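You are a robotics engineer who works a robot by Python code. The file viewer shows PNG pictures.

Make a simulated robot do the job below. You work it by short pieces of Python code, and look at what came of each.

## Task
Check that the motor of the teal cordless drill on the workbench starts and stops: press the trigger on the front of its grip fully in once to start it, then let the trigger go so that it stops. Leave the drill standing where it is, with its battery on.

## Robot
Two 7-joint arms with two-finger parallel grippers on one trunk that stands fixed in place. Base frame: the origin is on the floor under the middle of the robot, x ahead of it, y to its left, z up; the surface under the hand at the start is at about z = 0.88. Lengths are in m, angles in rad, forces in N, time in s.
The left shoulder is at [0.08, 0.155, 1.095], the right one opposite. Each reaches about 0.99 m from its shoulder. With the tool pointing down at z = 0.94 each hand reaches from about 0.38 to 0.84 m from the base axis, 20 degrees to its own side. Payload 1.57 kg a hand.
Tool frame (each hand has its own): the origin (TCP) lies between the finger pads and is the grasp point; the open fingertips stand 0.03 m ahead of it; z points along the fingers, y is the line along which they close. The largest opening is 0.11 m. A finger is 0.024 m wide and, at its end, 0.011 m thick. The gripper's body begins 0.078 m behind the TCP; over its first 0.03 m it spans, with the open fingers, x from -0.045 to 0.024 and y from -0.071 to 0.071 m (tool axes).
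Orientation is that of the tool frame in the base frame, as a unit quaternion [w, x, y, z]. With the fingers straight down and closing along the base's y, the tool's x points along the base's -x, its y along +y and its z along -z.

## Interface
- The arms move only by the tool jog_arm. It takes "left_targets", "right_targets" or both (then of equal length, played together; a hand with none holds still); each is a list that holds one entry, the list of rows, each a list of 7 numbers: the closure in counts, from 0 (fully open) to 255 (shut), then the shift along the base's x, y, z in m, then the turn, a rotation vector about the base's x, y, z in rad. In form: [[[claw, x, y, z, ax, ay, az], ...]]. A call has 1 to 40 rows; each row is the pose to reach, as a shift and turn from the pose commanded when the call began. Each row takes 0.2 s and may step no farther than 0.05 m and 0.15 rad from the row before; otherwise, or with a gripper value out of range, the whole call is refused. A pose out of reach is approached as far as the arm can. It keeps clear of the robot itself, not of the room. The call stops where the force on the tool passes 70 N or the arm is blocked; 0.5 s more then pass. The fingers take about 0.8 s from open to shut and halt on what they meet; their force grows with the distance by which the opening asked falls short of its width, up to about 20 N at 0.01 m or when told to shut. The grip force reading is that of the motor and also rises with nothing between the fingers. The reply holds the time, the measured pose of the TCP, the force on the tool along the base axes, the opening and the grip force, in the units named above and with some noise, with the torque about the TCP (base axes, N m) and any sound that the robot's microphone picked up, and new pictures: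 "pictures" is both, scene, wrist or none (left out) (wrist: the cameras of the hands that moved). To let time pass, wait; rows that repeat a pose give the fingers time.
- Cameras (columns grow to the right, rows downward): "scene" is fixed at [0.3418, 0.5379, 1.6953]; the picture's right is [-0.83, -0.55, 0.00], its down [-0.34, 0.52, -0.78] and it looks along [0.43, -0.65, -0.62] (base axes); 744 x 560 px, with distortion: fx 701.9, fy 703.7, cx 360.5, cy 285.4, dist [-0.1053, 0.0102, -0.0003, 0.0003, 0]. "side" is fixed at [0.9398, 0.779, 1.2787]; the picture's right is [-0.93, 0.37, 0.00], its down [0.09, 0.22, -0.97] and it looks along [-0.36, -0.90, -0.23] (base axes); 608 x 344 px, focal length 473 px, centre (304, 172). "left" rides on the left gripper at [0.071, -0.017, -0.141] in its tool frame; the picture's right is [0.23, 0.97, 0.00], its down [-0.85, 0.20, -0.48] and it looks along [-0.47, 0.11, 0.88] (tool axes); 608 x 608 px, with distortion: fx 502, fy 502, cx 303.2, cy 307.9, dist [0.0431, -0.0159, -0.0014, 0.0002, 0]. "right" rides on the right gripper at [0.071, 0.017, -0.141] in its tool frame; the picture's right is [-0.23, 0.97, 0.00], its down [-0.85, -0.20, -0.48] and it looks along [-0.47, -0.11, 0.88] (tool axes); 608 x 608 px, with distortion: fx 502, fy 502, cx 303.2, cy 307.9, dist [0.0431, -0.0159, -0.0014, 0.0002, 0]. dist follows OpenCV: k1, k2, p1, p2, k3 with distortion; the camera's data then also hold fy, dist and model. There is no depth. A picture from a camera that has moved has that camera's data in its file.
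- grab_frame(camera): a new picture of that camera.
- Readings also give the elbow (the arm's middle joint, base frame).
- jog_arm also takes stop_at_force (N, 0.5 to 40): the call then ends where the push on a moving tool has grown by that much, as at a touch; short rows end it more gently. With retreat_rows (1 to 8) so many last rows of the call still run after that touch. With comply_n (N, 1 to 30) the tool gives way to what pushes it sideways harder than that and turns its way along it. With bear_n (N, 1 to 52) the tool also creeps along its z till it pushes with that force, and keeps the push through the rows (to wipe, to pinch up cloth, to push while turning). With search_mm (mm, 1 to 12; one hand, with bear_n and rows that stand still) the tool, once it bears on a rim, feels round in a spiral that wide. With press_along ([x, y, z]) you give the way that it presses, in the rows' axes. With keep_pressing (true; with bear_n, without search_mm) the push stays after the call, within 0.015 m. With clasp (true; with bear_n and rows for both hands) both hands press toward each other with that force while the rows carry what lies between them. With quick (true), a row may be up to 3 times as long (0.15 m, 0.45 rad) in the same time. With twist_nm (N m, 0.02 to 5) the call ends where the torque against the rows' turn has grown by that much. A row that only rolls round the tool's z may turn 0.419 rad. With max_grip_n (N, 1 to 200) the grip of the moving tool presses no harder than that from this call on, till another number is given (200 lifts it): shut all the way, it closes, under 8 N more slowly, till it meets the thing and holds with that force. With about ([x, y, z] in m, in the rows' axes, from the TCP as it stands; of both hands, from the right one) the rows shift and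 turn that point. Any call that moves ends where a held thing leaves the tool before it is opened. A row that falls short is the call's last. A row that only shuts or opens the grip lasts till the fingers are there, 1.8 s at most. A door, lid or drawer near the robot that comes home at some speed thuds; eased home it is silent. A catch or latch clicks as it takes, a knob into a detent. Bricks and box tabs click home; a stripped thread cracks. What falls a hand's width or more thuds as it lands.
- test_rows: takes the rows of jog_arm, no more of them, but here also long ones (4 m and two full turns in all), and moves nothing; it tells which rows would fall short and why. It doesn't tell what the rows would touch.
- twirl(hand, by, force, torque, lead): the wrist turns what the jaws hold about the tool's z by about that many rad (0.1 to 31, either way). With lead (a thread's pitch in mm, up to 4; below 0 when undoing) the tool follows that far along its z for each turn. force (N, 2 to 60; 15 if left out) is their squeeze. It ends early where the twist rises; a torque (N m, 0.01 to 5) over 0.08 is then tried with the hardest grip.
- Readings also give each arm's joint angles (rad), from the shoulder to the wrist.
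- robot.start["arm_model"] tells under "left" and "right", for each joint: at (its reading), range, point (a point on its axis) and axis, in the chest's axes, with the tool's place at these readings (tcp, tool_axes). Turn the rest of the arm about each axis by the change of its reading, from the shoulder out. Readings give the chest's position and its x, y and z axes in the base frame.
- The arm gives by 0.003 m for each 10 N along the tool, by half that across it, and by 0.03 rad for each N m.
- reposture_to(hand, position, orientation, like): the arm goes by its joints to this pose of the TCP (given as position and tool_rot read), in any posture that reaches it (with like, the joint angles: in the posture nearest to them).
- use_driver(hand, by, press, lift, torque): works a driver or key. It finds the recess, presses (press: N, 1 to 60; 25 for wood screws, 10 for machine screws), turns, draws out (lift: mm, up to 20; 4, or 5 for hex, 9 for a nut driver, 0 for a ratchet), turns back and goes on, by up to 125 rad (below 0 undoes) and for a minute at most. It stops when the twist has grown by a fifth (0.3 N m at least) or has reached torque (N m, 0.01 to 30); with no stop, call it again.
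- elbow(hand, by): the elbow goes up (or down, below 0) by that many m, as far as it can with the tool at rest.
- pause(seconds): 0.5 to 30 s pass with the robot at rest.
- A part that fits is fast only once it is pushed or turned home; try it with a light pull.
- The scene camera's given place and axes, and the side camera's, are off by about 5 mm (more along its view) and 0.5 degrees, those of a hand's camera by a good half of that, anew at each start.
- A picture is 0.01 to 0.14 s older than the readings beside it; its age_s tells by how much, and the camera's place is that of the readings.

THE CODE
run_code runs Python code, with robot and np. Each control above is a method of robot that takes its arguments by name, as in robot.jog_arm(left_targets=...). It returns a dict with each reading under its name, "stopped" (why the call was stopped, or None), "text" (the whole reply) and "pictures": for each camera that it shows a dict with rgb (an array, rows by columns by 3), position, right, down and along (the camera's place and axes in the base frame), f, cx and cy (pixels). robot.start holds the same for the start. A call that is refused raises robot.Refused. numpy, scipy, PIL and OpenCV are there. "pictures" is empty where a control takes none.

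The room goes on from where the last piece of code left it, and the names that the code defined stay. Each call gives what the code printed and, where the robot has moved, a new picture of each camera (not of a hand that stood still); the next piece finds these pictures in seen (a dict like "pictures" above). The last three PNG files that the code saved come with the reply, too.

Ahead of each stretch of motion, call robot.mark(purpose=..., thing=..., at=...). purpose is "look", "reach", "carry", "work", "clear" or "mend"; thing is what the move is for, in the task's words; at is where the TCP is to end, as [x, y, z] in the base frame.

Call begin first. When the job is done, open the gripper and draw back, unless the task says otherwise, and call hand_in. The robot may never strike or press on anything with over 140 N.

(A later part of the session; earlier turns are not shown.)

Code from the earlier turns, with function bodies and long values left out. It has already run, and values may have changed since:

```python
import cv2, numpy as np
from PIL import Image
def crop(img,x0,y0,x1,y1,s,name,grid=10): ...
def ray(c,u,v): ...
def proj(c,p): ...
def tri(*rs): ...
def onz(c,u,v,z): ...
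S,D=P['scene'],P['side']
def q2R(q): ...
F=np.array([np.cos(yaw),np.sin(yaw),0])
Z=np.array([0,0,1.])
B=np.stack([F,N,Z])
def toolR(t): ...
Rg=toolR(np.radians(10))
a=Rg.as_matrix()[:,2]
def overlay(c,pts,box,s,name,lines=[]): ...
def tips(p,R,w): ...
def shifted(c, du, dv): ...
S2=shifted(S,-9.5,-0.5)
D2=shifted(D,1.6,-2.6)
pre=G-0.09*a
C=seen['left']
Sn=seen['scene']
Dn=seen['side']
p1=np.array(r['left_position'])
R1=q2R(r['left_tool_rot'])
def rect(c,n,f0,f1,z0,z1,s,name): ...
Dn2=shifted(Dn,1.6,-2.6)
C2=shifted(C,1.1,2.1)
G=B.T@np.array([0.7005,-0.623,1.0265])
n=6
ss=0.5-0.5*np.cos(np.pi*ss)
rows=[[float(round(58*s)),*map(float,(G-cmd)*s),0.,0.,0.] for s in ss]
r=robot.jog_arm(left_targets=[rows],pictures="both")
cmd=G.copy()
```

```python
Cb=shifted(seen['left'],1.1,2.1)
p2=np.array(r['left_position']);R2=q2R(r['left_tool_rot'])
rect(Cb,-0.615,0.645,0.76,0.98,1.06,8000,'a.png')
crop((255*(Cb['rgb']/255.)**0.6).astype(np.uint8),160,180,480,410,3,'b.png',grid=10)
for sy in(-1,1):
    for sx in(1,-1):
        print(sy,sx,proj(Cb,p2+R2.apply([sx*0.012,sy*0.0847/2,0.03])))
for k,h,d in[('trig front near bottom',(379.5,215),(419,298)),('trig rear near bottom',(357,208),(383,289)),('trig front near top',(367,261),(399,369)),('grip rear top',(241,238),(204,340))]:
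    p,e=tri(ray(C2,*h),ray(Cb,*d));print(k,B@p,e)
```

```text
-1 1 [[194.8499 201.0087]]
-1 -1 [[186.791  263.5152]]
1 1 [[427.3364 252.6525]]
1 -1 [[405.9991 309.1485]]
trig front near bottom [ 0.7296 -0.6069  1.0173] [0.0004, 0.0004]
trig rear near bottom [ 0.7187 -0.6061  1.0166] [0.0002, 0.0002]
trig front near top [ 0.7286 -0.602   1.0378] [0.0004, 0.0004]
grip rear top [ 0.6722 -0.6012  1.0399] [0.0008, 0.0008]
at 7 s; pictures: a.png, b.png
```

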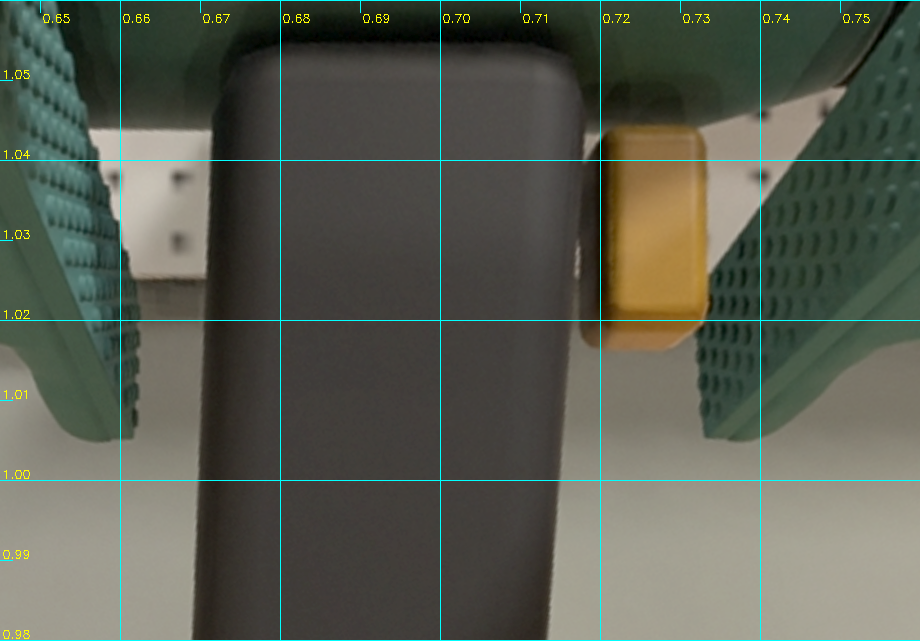

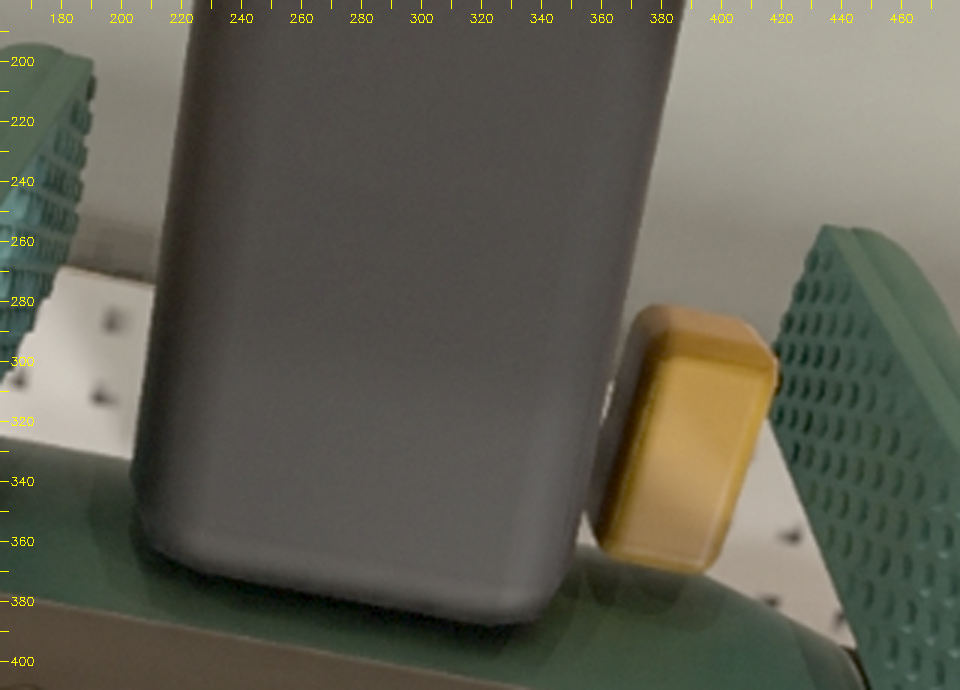

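```python
def cnt(w): return float(round(255*(1-w/0.11)))
seq=[(0.075,-0.0003),(0.066,-0.0005),(0.060,-0.0003),(0.056,0.0003),(0.052,0.0013),(0.048,0.0025),(0.044,0.0035),(0.040,0.004),(0.034,0.0042),(0.034,0.0042),(0.034,0.0042)]
rows=[[cnt(w),*map(float,-F*d),0.,0.,0.] for w,d in seq]
end=cmd-F*0.0042
robot.mark(purpose="work",thing="trigger of the teal cordless drill",at=[float(x) for x in end])
r=robot.jog_arm(left_targets=[rows],pictures="both")
print(r['text']); cmd=end
Cc=shifted(r['pictures']['left'],1.1,2.1)
rect(Cc,-0.615,0.645,0.76,0.98,1.06,8000,'a.png')
```

```text
time: 10.1
left_position: [0.9331, 0.0503, 1.0281]
left_tool_rot: [0.593, 0.294, 0.707, -0.25]
left_force: [3.0, 0.6, 0.4]
left_mean force: [3.51, -0.22, 0.29]
left_moment: [0.02, 0.18, -0.06]
left_gripper_width: 0.052
left_finger_force: 20.0
left_joint angles: [0.424, 1.234, 0.771, 1.016, 0.953, 0.473, -2.039]
left_elbow: [0.4377, 0.2978, 1.1752]
right_position: [0.5487, -0.1997, 1.1584]
right_tool_rot: [-0.001, 0.0, 1.0, 0.0]
right_force: [-0.3, -0.2, 0.2]
right_mean force: [0.38, 0.03, -0.13]
right_moment: [0.01, 0.02, 0.03]
right_gripper_width: 0.11
right_finger_force: 0.2
right_joint angles: [-0.091, 0.211, -0.096, 1.653, -0.147, 1.279, 0.04]
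right_elbow: [0.2001, -0.2067, 1.4674]
left joints allow a turn about the tool's z of: [2.094, -5.061]
chest position: [0.0835, -0.0003, 1.0943]
chest axes: [[1.0, 0.0, -0.004], [0.0, 1.0, -0.0002], [0.004, 0.0002, 1.0]]
heard: click
at 10 s; pictures: scene, left, side, a.png
```

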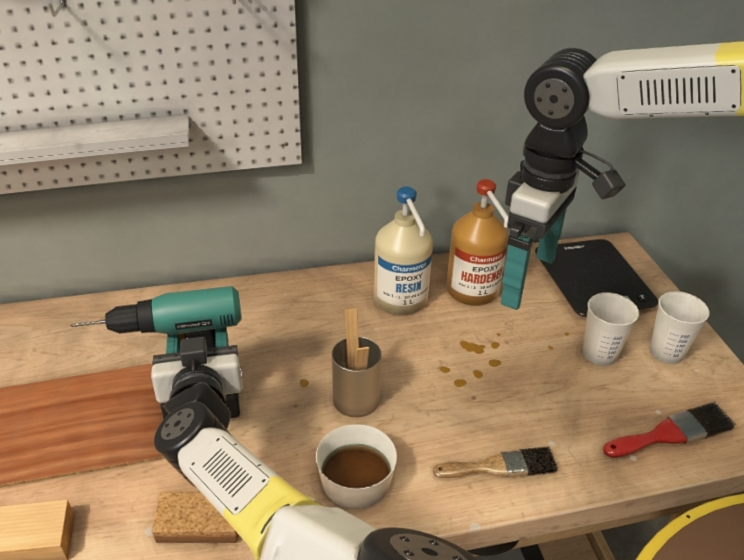

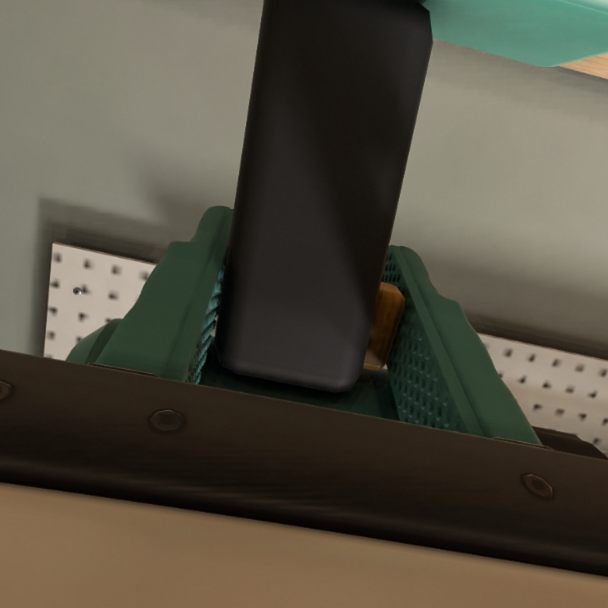

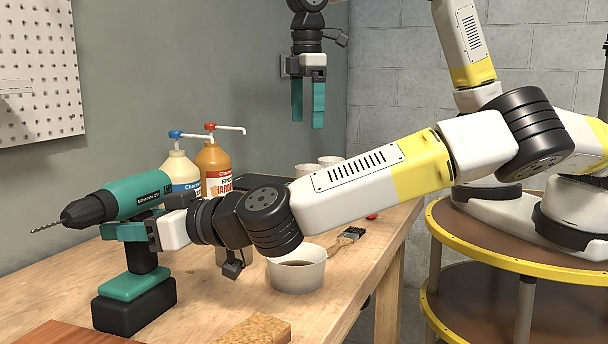

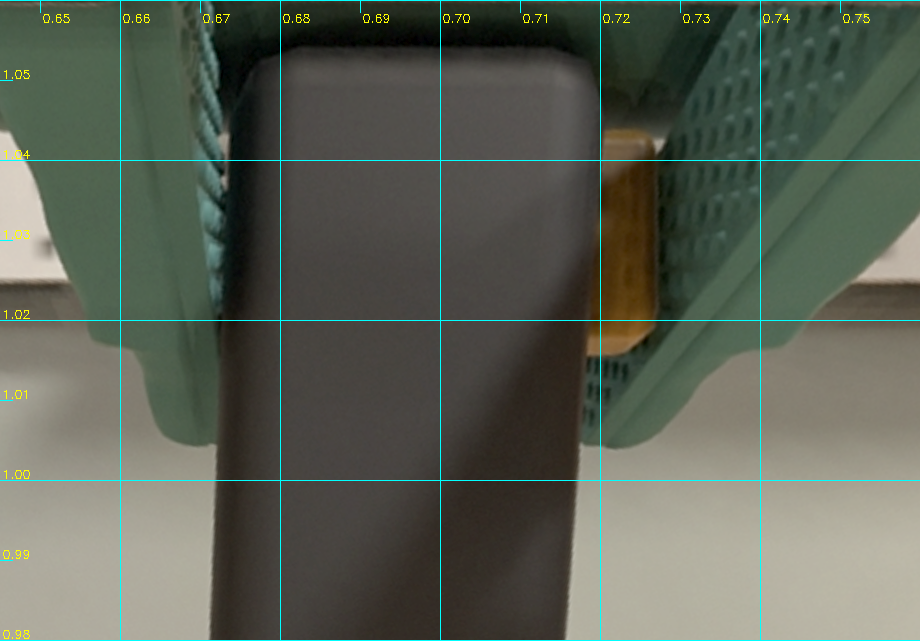

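```python
def strip(frames,box,s,name):
    x0,y0,x1,y1=box
    ims=[cv2.resize((255*(f[y0:y1,x0:x1]/255.)**0.6).astype(np.uint8),None,fx=s,fy=s,interpolation=cv2.INTER_CUBIC) for f in frames]
    Image.fromarray(np.vstack([np.hstack(ims[:2]),np.hstack(ims[2:4])])).save(name)
fr=[D['rgb']]
for i in range(3):
    g=robot.grab_frame(camera='side'); fr.append(g['pictures']['side']['rgb']); print(g['text'][:300])
strip(fr,(22,180,130,245),6,'a.png')
```

```text
taken
taken
taken
at 13 s; pictures: a.png
```

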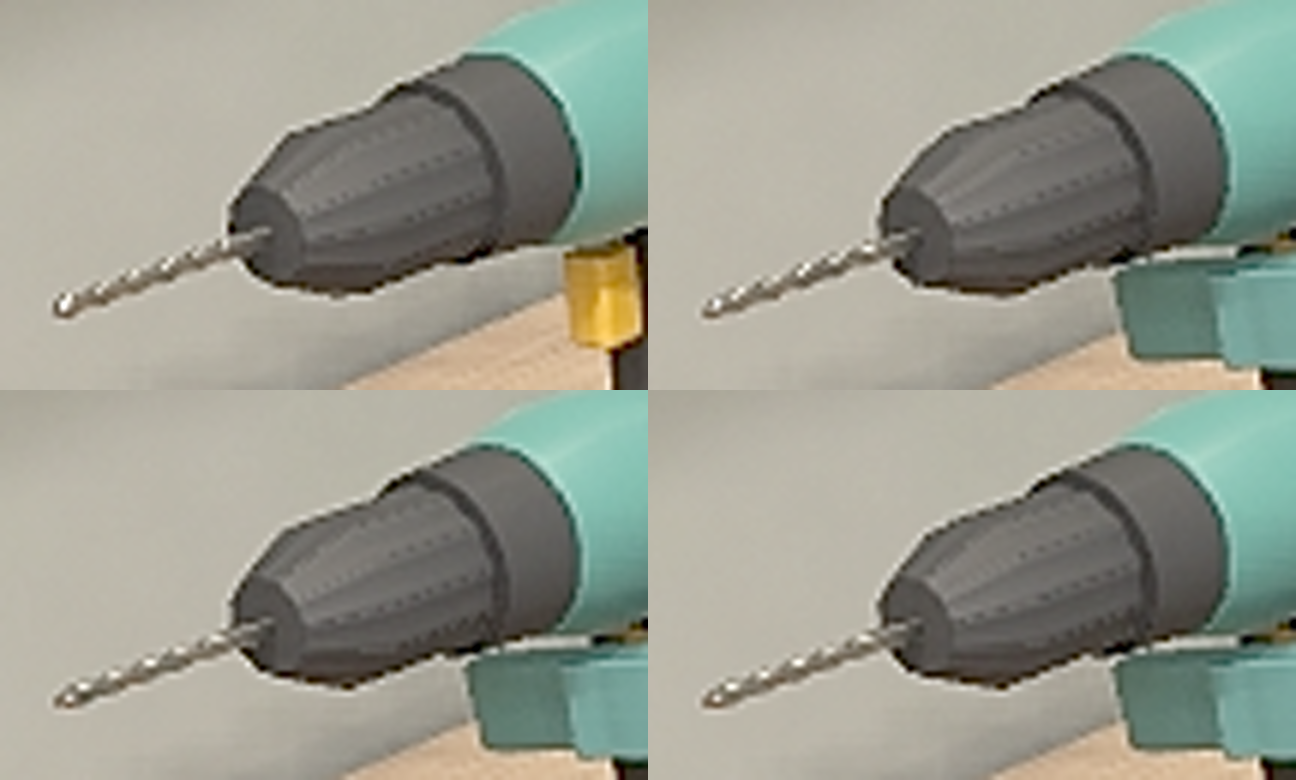

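```python
def dif(f1,f2,box):
    x0,y0,x1,y1=box; d=f1[y0:y1,x0:x1].astype(float)-f2[y0:y1,x0:x1]; return round(float(d.std()),2)
bit=(30,216,62,234)
print('running',[dif(fr[i],fr[i+1],bit) for i in(1,2)],'wall',[dif(fr[i],fr[i+1],(30,180,62,198)) for i in(1,2)])
seq=[(0.046,0.0003),(0.052,0.0015),(0.058,0.003),(0.066,0.004),(0.078,0.0042),(0.090,0.0042)]
rows=[[cnt(w),*map(float,F*d),0.,0.,0.] for w,d in seq]
end=cmd+F*0.0042
back=end-a*0.13+Z*0.02
robot.mark(purpose="clear",thing="trigger of the teal cordless drill",at=[float(x) for x in back])
r=robot.jog_arm(left_targets=[rows]); cmd=end
print(r['text'])
if r['stopped'] is None and r['left_gripper_width']>0.08 and np.linalg.norm(r['left_force'])<3:
    n=7
    ss=np.linspace(0,1,n+1)[1:]; ss=0.5-0.5*np.cos(np.pi*ss)
    rows=[[float(max(0,round(cnt(0.09)*(1-(i+1)/4)))),*map(float,-a*0.13*s+Z*0.02*max(0,(s-0.4)/0.6)**2),0.,0.,0.] for i,s in enumerate(ss)]
    r=robot.jog_arm(left_targets=[rows],pictures="both"); cmd=back
    print(r['text'])
```

```text
running [21.24, 6.61] wall [1.18, 1.2]
time: 14.9
left_position: [0.9351, 0.0516, 1.0286]
left_tool_rot: [0.592, 0.295, 0.708, -0.246]
left_force: [-0.2, 0.4, 0.5]
left_moment: [0.0, -0.01, -0.06]
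left_gripper_width: 0.0904
left_finger_force: 0.1
left_joint angles: [0.419, 1.236, 0.761, 1.0, 0.944, 0.482, -2.026]
left_elbow: [0.4353, 0.2991, 1.1759]
right_position: [0.5487, -0.1997, 1.1584]
right_tool_rot: [-0.001, 0.0, 1.0, 0.0]
right_force: [-0.7, 0.4, 0.1]
right_moment: [-0.02, -0.01, 0.01]
right_gripper_width: 0.11
right_finger_force: 0.1
right_joint angles: [-0.091, 0.211, -0.096, 1.653, -0.147, 1.279, 0.04]
right_elbow: [0.2018, -0.2078, 1.4668]
left joints allow a turn about the tool's z of: [2.094, -5.061]
chest position: [0.0833, -0.0003, 1.0944]
chest axes: [[1.0, 0.0, -0.0038], [0.0, 1.0, -0.0002], [0.0038, 0.0002, 1.0]]
time: 16.7
left_position: [0.8449, 0.1425, 1.0703]
left_tool_rot: [0.593, 0.293, 0.708, -0.247]
left_force: [0.7, 0.8, -0.5]
left_moment: [0.03, 0.02, 0.01]
left_gripper_width: 0.1101
left_finger_force: 0.0
left_joint angles: [0.749, 1.033, 0.89, 1.417, 1.042, 0.475, -2.183]
left_elbow: [0.3577, 0.3961, 1.2392]
right_position: [0.5488, -0.1993, 1.1584]
right_tool_rot: [-0.001, 0.0, 1.0, 0.0]
right_force: [0.0, 0.6, -0.2]
right_moment: [0.0, 0.03, 0.0]
right_gripper_width: 0.11
right_finger_force: 0.1
right_joint angles: [-0.091, 0.213, -0.096, 1.651, -0.147, 1.279, 0.04]
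right_elbow: [0.2018, -0.2078, 1.4668]
left joints allow a turn about the tool's z of: [2.269, -5.236]
chest position: [0.0829, -0.0, 1.0944]
chest axes: [[1.0, -0.0001, -0.0035], [0.0001, 1.0, -0.0005], [0.0035, 0.0005, 1.0]]
at 17 s; pictures: scene, left, side
```

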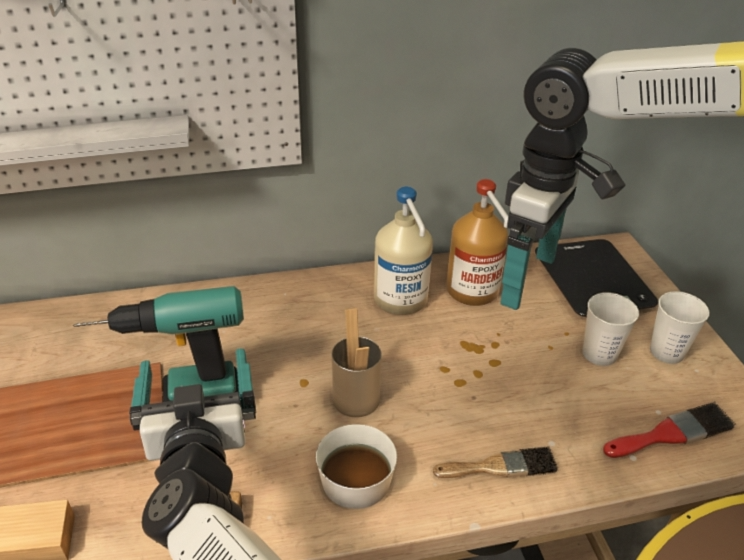

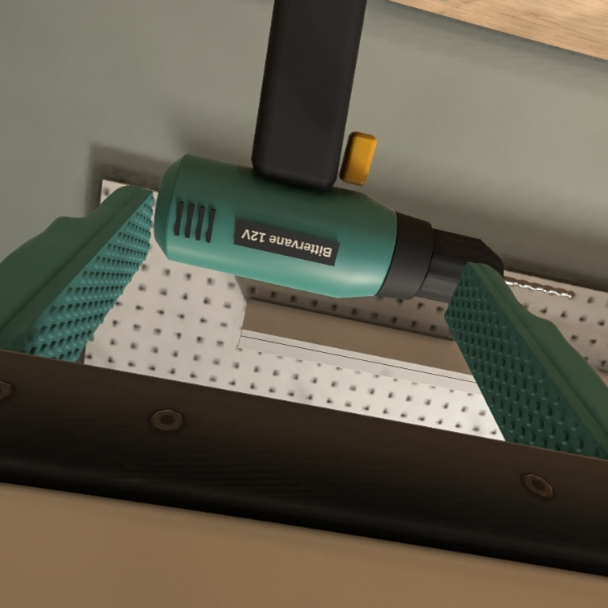

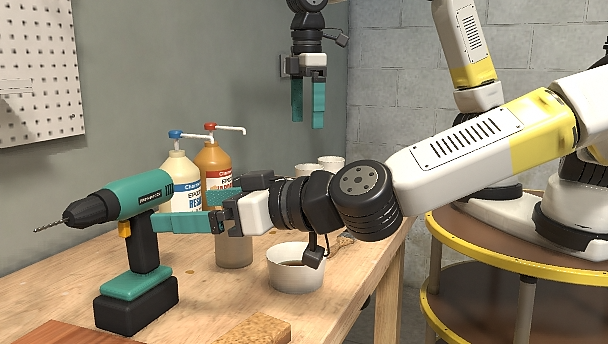

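```python
fr2=[]
for i in range(4):
    g=robot.grab_frame(camera='side'); fr2.append(g['pictures']['side']['rgb'])
print('bit',[dif(fr2[i],fr2[i+1],bit) for i in range(3)],'wall',[dif(fr2[i],fr2[i+1],(30,180,62,198)) for i in range(3)])
strip(fr2,(22,180,130,245),6,'a.png')
strip([D['rgb'],fr2[-1],D['rgb'],fr2[-1]],(20,160,200,344),3,'b.png')
Se=robot.grab_frame(camera='scene')['pictures']['scene']
def match(i0,i1,u,v,h=9):
    t=i0[v-h:v+h+1,u-h:u+h+1];w=i1[v-h-8:v+h+9,u-h-8:u+h+9]
    m=cv2.matchTemplate(w,t,cv2.TM_CCOEFF_NORMED);y,x=np.unravel_index(m.argmax(),m.shape);return x-8,y-8
for k,(u,v) in {'tip':((74,324),(34,230)),'rear':((226,318),(165,189))}.items():
    ds=match(S['rgb'],Se['rgb'],*u);dd=match(D['rgb'],fr2[-1],*v)
    print(k,ds,dd,tri(ray(S2,*(np.add(u,ds))),ray(D2,*(np.add(v,dd))))[0]-tri(ray(S2,*u),ray(D2,*v))[0])
```

```text
bit [1.19, 1.24, 1.15] wall [1.2, 1.18, 1.21]
tip (np.int64(5), np.int64(0)) (np.int64(3), np.int64(-1)) [-0.0029 -0.0054 -0.0016]
rear (np.int64(2), np.int64(0)) (np.int64(2), np.int64(0)) [-0.0028 -0.0012 -0.0002]
at 17 s; pictures: a.png, b.png
```

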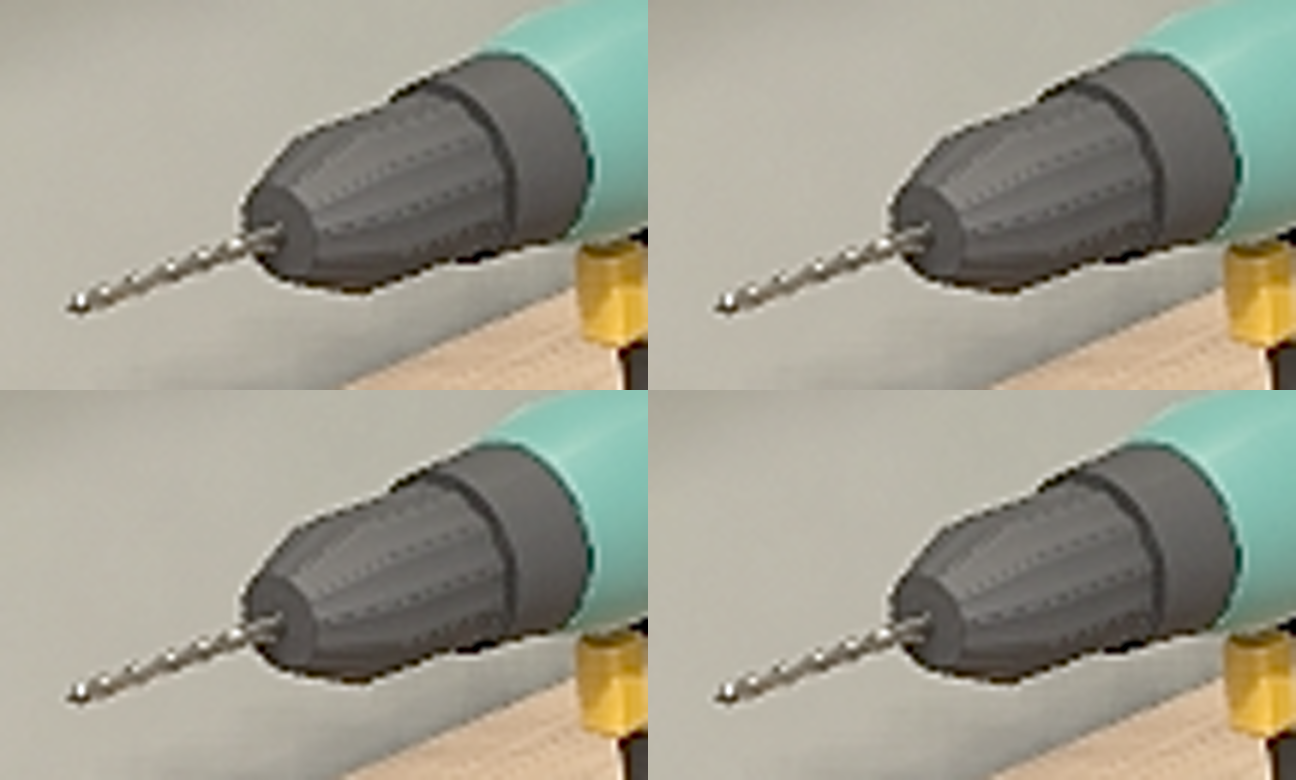

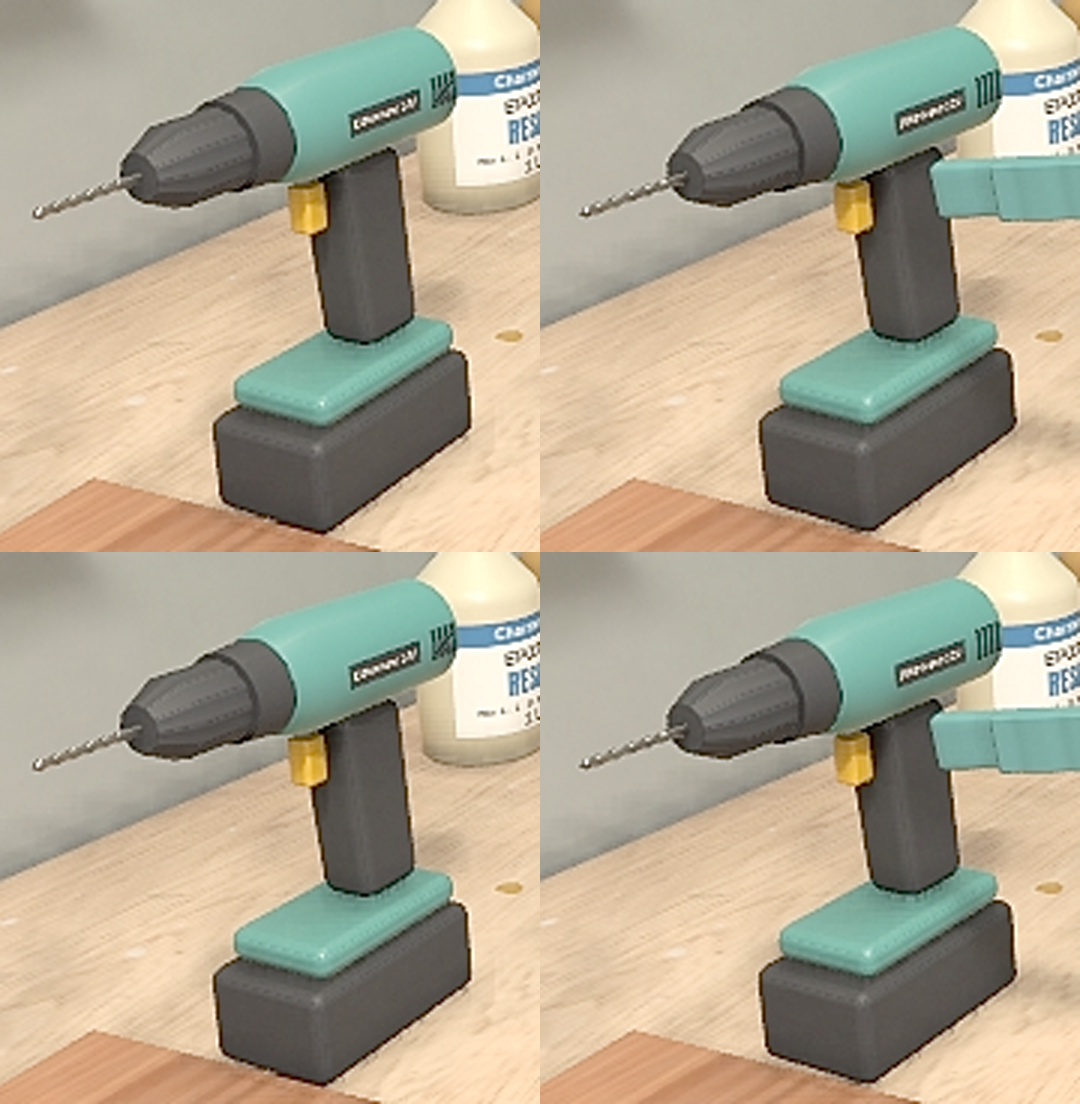

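Request:
hand_in()

```text
Handed in.
```

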